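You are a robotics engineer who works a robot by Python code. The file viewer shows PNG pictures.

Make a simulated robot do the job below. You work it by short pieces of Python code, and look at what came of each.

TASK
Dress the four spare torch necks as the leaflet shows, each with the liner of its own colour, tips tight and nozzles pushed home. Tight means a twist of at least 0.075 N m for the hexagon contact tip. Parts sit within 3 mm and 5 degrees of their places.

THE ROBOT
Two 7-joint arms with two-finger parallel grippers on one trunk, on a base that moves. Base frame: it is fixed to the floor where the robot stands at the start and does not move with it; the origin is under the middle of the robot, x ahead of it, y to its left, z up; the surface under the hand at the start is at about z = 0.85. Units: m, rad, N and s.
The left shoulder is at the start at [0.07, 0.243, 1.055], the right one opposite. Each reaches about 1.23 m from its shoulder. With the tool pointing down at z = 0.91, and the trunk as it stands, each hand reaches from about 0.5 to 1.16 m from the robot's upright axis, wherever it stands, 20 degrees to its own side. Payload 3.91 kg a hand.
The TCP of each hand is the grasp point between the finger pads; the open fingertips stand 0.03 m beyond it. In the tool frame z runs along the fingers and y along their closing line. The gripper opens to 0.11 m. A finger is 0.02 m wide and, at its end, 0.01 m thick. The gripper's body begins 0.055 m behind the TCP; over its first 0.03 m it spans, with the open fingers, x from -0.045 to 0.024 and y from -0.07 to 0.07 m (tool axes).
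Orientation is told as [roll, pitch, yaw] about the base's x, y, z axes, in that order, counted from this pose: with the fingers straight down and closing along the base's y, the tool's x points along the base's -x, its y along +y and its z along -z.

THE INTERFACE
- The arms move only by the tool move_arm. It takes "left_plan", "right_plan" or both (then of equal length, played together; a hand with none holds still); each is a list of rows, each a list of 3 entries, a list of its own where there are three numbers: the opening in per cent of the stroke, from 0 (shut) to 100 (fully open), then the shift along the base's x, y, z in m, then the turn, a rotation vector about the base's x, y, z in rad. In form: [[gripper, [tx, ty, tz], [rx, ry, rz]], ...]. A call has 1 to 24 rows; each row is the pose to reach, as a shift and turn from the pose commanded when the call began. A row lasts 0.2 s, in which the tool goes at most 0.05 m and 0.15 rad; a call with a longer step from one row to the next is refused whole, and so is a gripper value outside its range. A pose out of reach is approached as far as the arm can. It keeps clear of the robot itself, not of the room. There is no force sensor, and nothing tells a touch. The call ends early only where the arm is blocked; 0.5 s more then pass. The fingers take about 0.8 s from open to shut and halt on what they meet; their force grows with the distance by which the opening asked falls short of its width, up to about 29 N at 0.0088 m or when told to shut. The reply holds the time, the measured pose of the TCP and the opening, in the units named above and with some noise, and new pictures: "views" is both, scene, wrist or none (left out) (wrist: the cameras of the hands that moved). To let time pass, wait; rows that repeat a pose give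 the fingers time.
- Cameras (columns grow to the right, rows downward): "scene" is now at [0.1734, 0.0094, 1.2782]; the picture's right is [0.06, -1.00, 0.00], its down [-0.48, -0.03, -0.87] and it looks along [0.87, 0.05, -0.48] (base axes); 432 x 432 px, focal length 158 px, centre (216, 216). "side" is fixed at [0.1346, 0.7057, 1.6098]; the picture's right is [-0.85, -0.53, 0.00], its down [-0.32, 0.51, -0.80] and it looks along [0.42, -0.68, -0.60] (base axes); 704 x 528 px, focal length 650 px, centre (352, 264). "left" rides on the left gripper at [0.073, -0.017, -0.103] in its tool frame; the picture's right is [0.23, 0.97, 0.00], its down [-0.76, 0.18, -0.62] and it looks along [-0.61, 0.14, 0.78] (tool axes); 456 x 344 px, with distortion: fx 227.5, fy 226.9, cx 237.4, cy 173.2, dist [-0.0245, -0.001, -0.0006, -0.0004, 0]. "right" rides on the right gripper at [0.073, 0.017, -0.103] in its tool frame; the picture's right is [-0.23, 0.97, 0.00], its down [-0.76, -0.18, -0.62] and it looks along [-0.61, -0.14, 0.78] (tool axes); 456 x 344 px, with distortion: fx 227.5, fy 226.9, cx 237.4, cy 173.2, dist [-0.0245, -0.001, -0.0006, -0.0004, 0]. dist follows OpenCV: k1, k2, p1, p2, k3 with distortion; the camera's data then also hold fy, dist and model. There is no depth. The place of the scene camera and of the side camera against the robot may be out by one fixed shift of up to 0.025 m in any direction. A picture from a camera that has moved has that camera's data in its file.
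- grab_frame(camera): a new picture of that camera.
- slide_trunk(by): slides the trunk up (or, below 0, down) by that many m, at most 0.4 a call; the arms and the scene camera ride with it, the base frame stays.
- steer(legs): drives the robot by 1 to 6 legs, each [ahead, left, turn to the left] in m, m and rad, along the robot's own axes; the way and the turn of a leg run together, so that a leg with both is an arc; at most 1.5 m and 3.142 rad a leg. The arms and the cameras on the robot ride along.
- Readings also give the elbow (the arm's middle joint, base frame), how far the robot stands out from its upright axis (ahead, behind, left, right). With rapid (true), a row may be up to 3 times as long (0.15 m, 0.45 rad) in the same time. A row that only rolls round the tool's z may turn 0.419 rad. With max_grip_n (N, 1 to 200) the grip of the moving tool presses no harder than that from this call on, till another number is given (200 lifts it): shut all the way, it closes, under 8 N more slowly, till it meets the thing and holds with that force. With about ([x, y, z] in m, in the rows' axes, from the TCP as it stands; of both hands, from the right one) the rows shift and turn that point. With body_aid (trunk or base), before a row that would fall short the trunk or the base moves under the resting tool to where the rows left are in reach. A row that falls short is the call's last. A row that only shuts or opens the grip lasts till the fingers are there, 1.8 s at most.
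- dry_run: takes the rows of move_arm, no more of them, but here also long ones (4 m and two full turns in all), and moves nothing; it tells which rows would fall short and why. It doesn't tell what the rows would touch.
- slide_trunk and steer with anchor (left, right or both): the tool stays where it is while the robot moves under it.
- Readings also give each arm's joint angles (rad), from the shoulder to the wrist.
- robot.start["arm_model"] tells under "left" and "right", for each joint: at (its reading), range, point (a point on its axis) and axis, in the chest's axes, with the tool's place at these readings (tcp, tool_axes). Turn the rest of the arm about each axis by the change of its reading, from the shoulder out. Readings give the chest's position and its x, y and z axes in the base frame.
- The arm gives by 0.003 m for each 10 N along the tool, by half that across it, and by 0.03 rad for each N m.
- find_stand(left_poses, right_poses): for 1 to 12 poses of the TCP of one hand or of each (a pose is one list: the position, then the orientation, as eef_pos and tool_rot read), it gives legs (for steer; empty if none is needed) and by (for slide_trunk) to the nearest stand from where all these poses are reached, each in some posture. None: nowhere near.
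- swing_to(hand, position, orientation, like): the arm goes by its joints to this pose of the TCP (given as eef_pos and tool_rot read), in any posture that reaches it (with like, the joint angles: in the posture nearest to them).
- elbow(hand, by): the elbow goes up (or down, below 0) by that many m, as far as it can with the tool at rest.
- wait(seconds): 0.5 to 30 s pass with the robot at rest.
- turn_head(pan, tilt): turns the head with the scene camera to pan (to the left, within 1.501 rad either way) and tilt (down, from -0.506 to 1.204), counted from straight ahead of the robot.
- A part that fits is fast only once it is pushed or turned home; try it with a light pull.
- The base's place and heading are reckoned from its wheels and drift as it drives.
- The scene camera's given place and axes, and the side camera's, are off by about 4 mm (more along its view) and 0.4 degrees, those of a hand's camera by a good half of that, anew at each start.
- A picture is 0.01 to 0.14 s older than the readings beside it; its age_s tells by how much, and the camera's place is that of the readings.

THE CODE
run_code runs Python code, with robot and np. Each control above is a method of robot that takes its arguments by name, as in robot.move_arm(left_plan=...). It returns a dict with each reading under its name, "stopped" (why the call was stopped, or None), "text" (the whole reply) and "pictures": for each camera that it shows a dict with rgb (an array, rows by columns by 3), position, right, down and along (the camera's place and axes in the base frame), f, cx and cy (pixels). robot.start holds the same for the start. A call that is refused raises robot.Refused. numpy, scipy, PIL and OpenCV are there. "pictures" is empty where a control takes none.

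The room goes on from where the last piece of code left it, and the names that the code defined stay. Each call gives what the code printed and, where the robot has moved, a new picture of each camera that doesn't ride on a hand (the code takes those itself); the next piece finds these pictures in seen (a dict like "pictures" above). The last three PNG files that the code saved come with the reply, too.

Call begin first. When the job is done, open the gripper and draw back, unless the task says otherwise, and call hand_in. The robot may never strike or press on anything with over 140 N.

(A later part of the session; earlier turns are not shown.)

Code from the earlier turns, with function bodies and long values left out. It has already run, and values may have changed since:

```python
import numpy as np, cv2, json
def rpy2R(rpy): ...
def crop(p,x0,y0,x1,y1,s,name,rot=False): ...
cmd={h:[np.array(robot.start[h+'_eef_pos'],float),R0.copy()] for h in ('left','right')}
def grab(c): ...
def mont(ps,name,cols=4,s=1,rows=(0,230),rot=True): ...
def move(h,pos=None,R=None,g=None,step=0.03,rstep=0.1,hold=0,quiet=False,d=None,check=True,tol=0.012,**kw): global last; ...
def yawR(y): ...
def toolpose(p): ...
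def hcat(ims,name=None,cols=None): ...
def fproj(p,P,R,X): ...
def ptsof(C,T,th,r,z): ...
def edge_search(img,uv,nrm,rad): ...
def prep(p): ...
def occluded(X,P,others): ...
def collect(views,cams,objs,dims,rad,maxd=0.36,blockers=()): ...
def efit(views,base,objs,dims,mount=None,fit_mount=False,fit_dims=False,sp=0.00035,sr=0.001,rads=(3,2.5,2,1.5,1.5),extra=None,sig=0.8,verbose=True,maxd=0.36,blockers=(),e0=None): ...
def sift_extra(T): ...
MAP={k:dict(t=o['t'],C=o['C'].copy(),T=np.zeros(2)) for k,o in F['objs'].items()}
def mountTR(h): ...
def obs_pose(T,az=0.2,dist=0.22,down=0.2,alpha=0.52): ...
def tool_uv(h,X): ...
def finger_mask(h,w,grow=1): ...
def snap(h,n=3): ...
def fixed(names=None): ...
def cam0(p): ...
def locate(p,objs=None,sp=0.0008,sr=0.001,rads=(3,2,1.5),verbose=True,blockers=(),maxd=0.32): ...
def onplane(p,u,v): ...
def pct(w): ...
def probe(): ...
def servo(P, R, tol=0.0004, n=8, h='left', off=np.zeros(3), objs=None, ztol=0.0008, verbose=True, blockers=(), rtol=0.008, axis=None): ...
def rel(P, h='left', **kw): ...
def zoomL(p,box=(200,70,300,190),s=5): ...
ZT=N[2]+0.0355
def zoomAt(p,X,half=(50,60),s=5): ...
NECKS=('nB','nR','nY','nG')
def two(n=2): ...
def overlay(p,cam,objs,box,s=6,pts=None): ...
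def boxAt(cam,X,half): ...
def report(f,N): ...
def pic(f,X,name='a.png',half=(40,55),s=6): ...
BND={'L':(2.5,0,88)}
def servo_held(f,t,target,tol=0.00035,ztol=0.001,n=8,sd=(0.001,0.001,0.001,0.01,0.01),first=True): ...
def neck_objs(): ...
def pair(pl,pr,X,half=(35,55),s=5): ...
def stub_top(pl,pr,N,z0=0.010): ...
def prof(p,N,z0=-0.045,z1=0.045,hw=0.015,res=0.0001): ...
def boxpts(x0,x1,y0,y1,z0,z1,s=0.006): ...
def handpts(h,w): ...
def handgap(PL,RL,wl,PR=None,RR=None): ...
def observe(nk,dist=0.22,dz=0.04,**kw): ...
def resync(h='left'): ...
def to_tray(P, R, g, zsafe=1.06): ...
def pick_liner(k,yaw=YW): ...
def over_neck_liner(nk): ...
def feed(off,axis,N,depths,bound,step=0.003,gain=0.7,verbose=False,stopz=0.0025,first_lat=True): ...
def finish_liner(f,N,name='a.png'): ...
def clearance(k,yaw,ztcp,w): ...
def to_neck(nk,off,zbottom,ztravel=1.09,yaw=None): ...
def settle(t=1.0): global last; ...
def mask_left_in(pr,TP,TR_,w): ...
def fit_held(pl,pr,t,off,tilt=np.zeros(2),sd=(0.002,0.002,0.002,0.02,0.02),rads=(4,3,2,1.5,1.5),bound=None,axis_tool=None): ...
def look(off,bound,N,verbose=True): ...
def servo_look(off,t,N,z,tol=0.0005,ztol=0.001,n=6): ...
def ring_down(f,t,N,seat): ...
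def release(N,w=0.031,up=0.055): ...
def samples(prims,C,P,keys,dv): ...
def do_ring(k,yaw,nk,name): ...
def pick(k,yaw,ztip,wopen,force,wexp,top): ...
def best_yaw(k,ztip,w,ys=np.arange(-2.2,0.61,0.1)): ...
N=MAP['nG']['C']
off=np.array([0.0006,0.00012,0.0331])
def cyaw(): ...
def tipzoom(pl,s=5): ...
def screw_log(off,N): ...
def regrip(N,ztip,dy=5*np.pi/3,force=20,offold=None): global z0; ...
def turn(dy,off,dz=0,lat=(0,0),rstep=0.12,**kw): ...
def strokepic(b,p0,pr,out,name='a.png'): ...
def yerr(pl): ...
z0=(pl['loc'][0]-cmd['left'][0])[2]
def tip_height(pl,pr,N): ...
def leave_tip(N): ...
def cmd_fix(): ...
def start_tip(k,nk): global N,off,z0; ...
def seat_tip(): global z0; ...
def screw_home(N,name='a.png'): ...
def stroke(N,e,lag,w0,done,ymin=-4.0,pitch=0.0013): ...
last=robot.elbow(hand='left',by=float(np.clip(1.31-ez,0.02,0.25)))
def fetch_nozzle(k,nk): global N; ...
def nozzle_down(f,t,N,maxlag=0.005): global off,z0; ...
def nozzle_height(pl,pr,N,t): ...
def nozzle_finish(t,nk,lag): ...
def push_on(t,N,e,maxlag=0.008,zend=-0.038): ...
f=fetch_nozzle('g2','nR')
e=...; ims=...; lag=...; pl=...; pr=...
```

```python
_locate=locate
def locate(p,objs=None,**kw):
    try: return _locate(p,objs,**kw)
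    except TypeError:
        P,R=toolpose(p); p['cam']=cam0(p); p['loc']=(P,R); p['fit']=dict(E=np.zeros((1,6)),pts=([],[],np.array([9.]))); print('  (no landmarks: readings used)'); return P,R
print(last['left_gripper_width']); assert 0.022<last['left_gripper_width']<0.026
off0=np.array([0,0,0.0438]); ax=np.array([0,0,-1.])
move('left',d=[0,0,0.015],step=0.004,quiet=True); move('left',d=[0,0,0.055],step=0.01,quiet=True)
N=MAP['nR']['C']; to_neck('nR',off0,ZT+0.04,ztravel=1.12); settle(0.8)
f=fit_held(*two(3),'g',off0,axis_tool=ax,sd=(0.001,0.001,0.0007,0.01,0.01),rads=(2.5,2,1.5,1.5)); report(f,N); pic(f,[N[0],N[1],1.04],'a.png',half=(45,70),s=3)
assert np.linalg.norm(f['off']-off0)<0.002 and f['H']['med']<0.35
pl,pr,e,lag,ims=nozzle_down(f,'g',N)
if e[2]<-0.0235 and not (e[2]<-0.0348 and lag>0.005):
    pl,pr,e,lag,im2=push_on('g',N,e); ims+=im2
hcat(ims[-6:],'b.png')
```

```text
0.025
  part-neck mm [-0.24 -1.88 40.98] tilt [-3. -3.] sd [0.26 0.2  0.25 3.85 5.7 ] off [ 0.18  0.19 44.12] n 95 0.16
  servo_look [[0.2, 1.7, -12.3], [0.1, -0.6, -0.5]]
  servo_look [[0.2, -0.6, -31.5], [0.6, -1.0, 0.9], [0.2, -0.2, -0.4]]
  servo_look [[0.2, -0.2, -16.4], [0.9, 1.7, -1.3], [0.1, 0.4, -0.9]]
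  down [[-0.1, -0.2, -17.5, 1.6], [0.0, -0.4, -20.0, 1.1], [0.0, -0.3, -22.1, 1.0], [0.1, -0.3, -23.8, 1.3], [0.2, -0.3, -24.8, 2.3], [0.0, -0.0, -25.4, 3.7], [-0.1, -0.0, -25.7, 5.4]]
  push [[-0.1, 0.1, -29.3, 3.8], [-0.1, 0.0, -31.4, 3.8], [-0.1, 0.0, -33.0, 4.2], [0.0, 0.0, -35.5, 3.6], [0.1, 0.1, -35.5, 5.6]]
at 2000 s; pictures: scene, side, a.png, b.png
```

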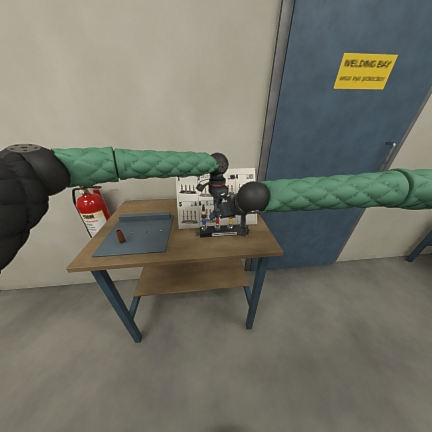

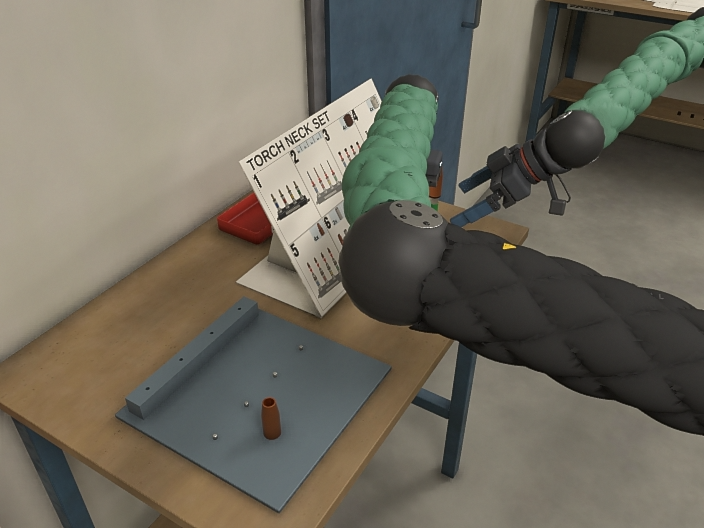

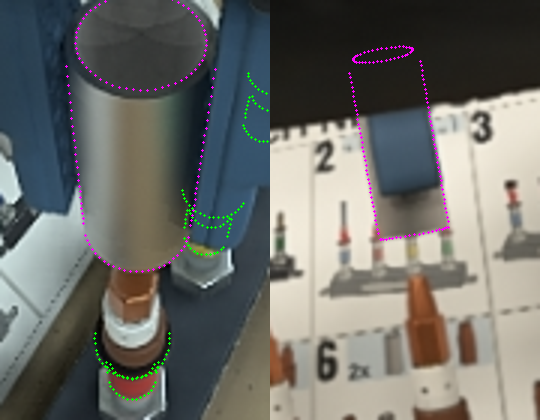

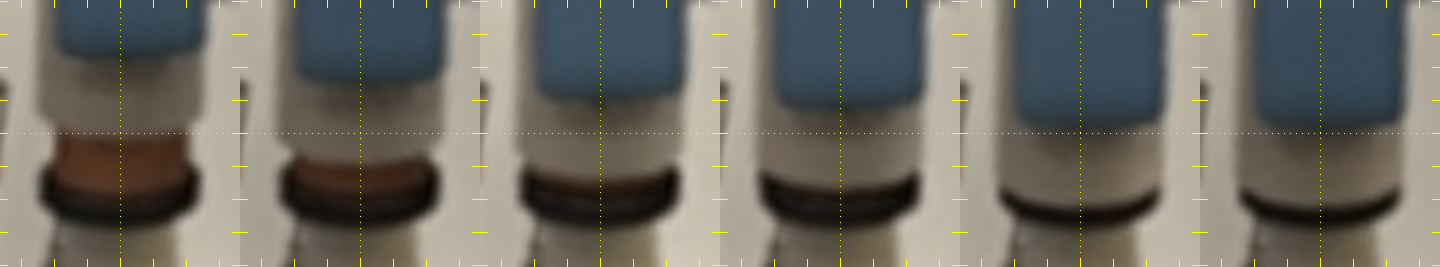

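```python
pl,pr=nozzle_finish('g','nR',lag)
hcat([zoomAt(pl,N+[0,0,0.03],(35,55),4),zoomAt(pr,N+[0,0,0.03],(35,55),4)],'a.png')
f=fetch_nozzle('c1','nB')
pl,pr,e,lag,ims=nozzle_down(f,'c',N)
if e[2]<-0.0235 and not (e[2]<-0.0348 and lag>0.005) and e[2]>-0.038:
    pl,pr,e,lag,im2=push_on('c',N,e); ims+=im2
hcat(ims[-6:],'b.png')
```

```text
z,lag [[-35.5, 7.5], [-35.3, -1.0], [-35.3, 5.0], [-35.3, 0.5]]
nozzle vs collar top (array([-0.1 ,  0.11,  0.35]), array([ 5., -4.]), 255)
yaw -1.3 0.02
c1 clearance (np.float64(0.11691557967804986), 'rack')
  servo [[2.0, 2.5, -2.1], [0.2, -0.3, -0.3]] rot [-0.1  0.5 -2. ] loc-read [ 0.   0.2 -0.1] n 82 0.06
  servo [[0.2, -1.8, 0.2], [-1.2, 0.8, -0.5], [0.1, -1.9, 0.9], [0.4, -0.2, 0.7]] rot [ 0.5 -0.  -2.3] loc-read [ 0.2  0.5 -0.4] n 91 0.07
  servo [[1.5, 1.6, -0.9], [0.4, -0.1, -0.8], [0.4, -0.1, -0.8], [-0.1, -0.3, 0.4]] rot [-0.3  0.7 -2.8] loc-read [-0.3 -0.3 -0.5] n 120 0.07
  (no landmarks: readings used)
grip 0.0248 off [-0.33 -0.15 44.17]
  part-neck mm [-2.43 -1.25 42.26] tilt [ 1. -1.] sd [0.29 0.23 0.23 4.1  4.73] off [-0.14  0.21 44.26] n 101 0.12
  servo_look [[2.5, 1.2, -13.2], [-0.2, -0.6, 1.6], [-0.6, -0.2, 0.1]]
  servo_look [[-0.6, -0.1, -30.9], [0.1, -0.0, 0.3]]
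  servo_look [[0.1, 0.0, -15.7], [0.3, -0.0, -1.7], [0.2, -0.1, -1.2], [0.0, 0.2, 0.1]]
  down [[0.1, -0.1, -20.1, 0.1], [0.0, -0.4, -22.7, -0.5], [-0.1, -0.2, -23.4, 0.7], [0.1, -0.3, -24.3, 1.9], [0.1, -0.3, -25.1, 3.0], [0.2, -0.3, -25.5, 4.6], [-0.1, -0.0, -24.9, 7.2]]
  push [[0.2, -0.0, -30.2, 3.9], [0.1, -0.6, -31.5, 4.6], [-0.1, -0.1, -32.8, 5.3], [-0.2, 0.0, -35.3, 4.8], [-0.1, 0.0, -35.3, 6.8]]
at 2079 s; pictures: scene, side, a.png, b.png
```

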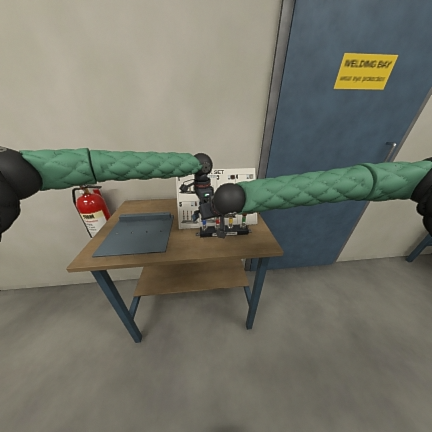

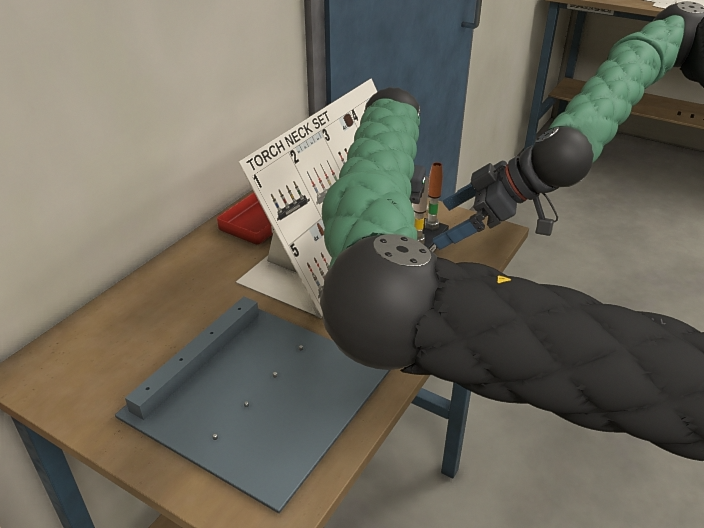

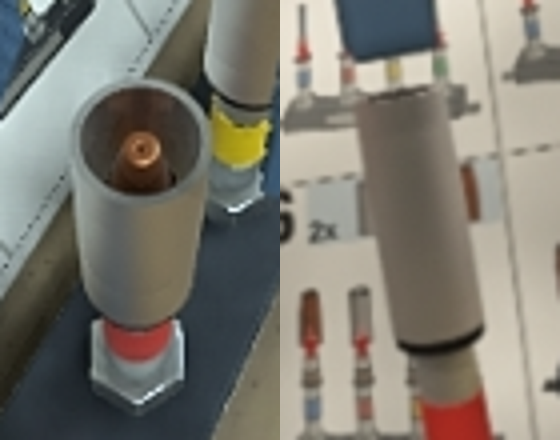

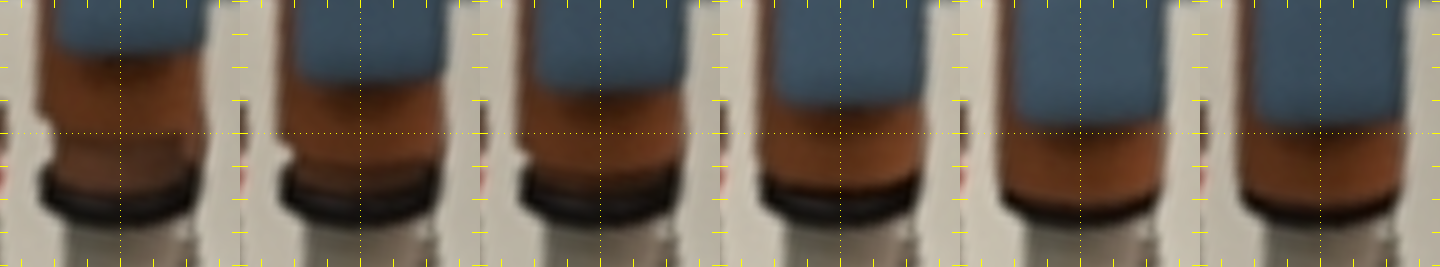

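```python
pl,pr=nozzle_finish('c','nB',lag)
move('left',[0.60,-0.15,1.13],g=100,quiet=True)
ims=[]
for nk in NECKS:
    observe(nk,dist=0.24,dz=0.02,down=0.08); settle(1.0); pr=snap('right',5); locate(pr,neck_objs(),verbose=False)
    ims.append(prof(pr,MAP[nk]['C'],-0.06,0.035,0.018,0.000125))
hcat(ims,'a.png')
move('right',d=[-0.03,0,0.03],quiet=True)
move('left',[0.63,-0.20,1.12],yawR(-0.22),quiet=True); settle(1.0); pl=snap('left',4); mont([pl],'b.png',1,2.5,rows=(0,170))
```

```text
z,lag [[-35.4, 7.4], [-35.0, -0.9], [-35.0, 5.0], [-35.1, 0.5]]
nozzle vs collar top (array([ 0.01,  0.23, -0.36]), array([  7., -11.]), 185)
at 2104 s; pictures: scene, side, a.png, b.png
```

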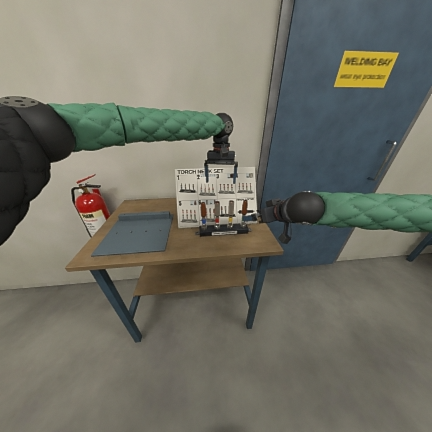

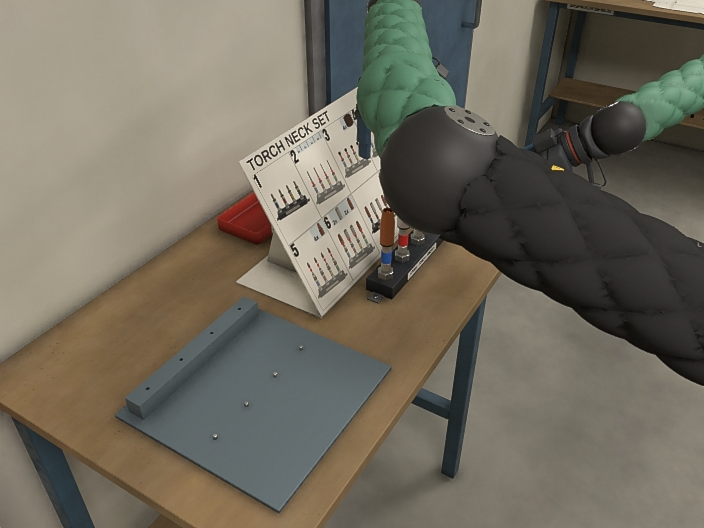

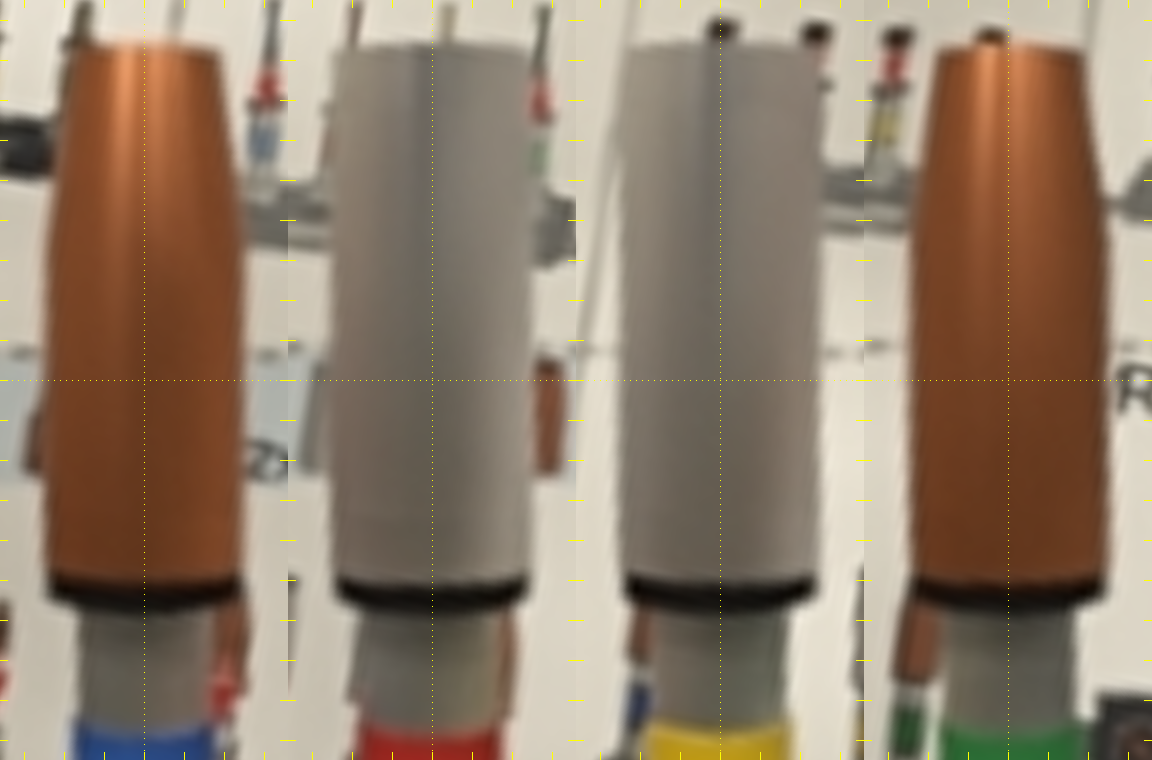

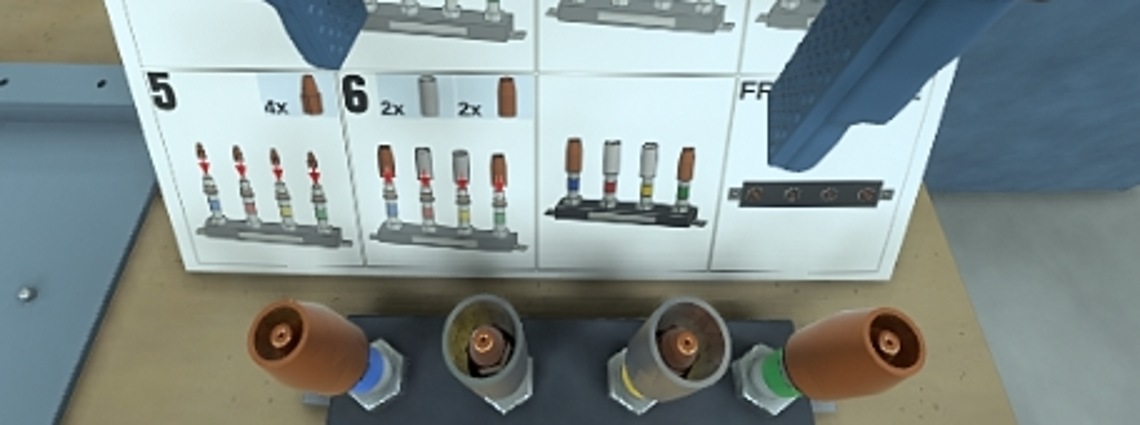

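```python
move('left',[0.58,-0.15,1.20],quiet=True)
move('left',[0.42,0.25,1.22],yawR(-0.3),g=100)
move('right',[0.44,-0.42,1.14],quiet=True)
move('right',[0.40,-0.56,1.18],rpy2R([0,-0.5,0.2]),g=100)
settle(2.0); print(last['left_gripper_width'],last['right_gripper_width'])
s=grab('side'); crop(s,230,120,480,330,4,'a.png')
```

```text
left t 2109.0 pos [0.4179 0.253  1.2219] err [-2.1  3.   1.9] rpy [ 0.005 -0.002 -0.3  ] rerr [ 4. -3.  0.] w 0.1098 q [2.197, 1.079, -1.775, 1.936, 1.962, -1.789, 0.571] stop None
right t 2112.2 pos [ 0.4004 -0.5581  1.1789] err [ 0.4  1.9 -1.1] rpy [ 0.004 -0.499  0.2  ] rerr [3. 2. 2.] w 0.11 q [2.143, 1.417, -1.714, 2.131, -1.518, 1.442, -2.615] stop None
0.1098 0.11
at 2114 s; pictures: scene, side, a.png
```

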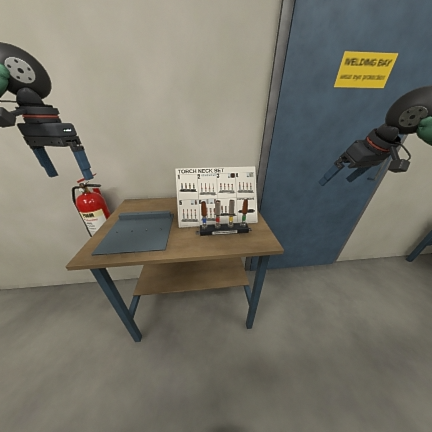

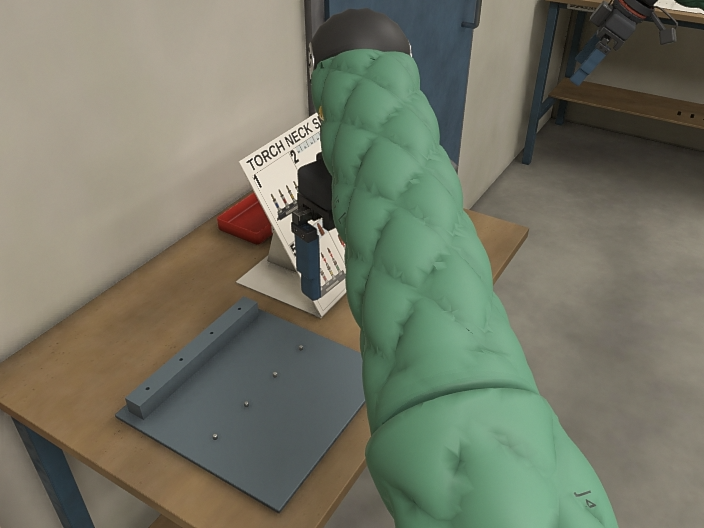

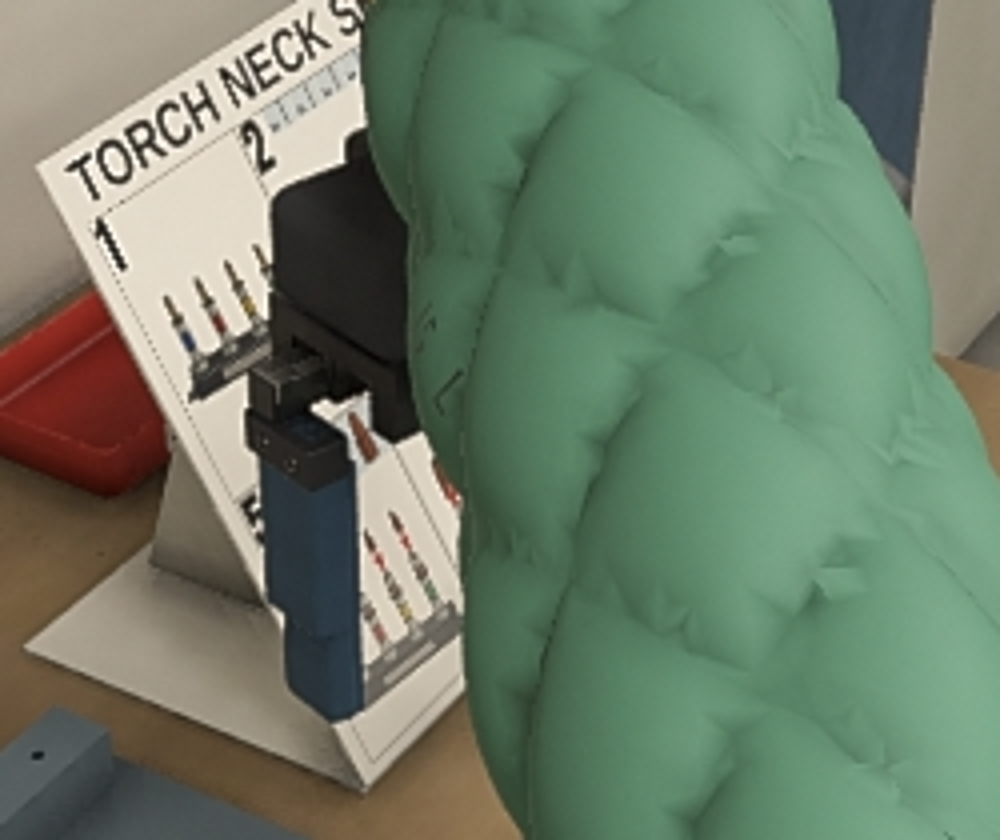

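Request:
hand_in()

```text
Handed in.
```

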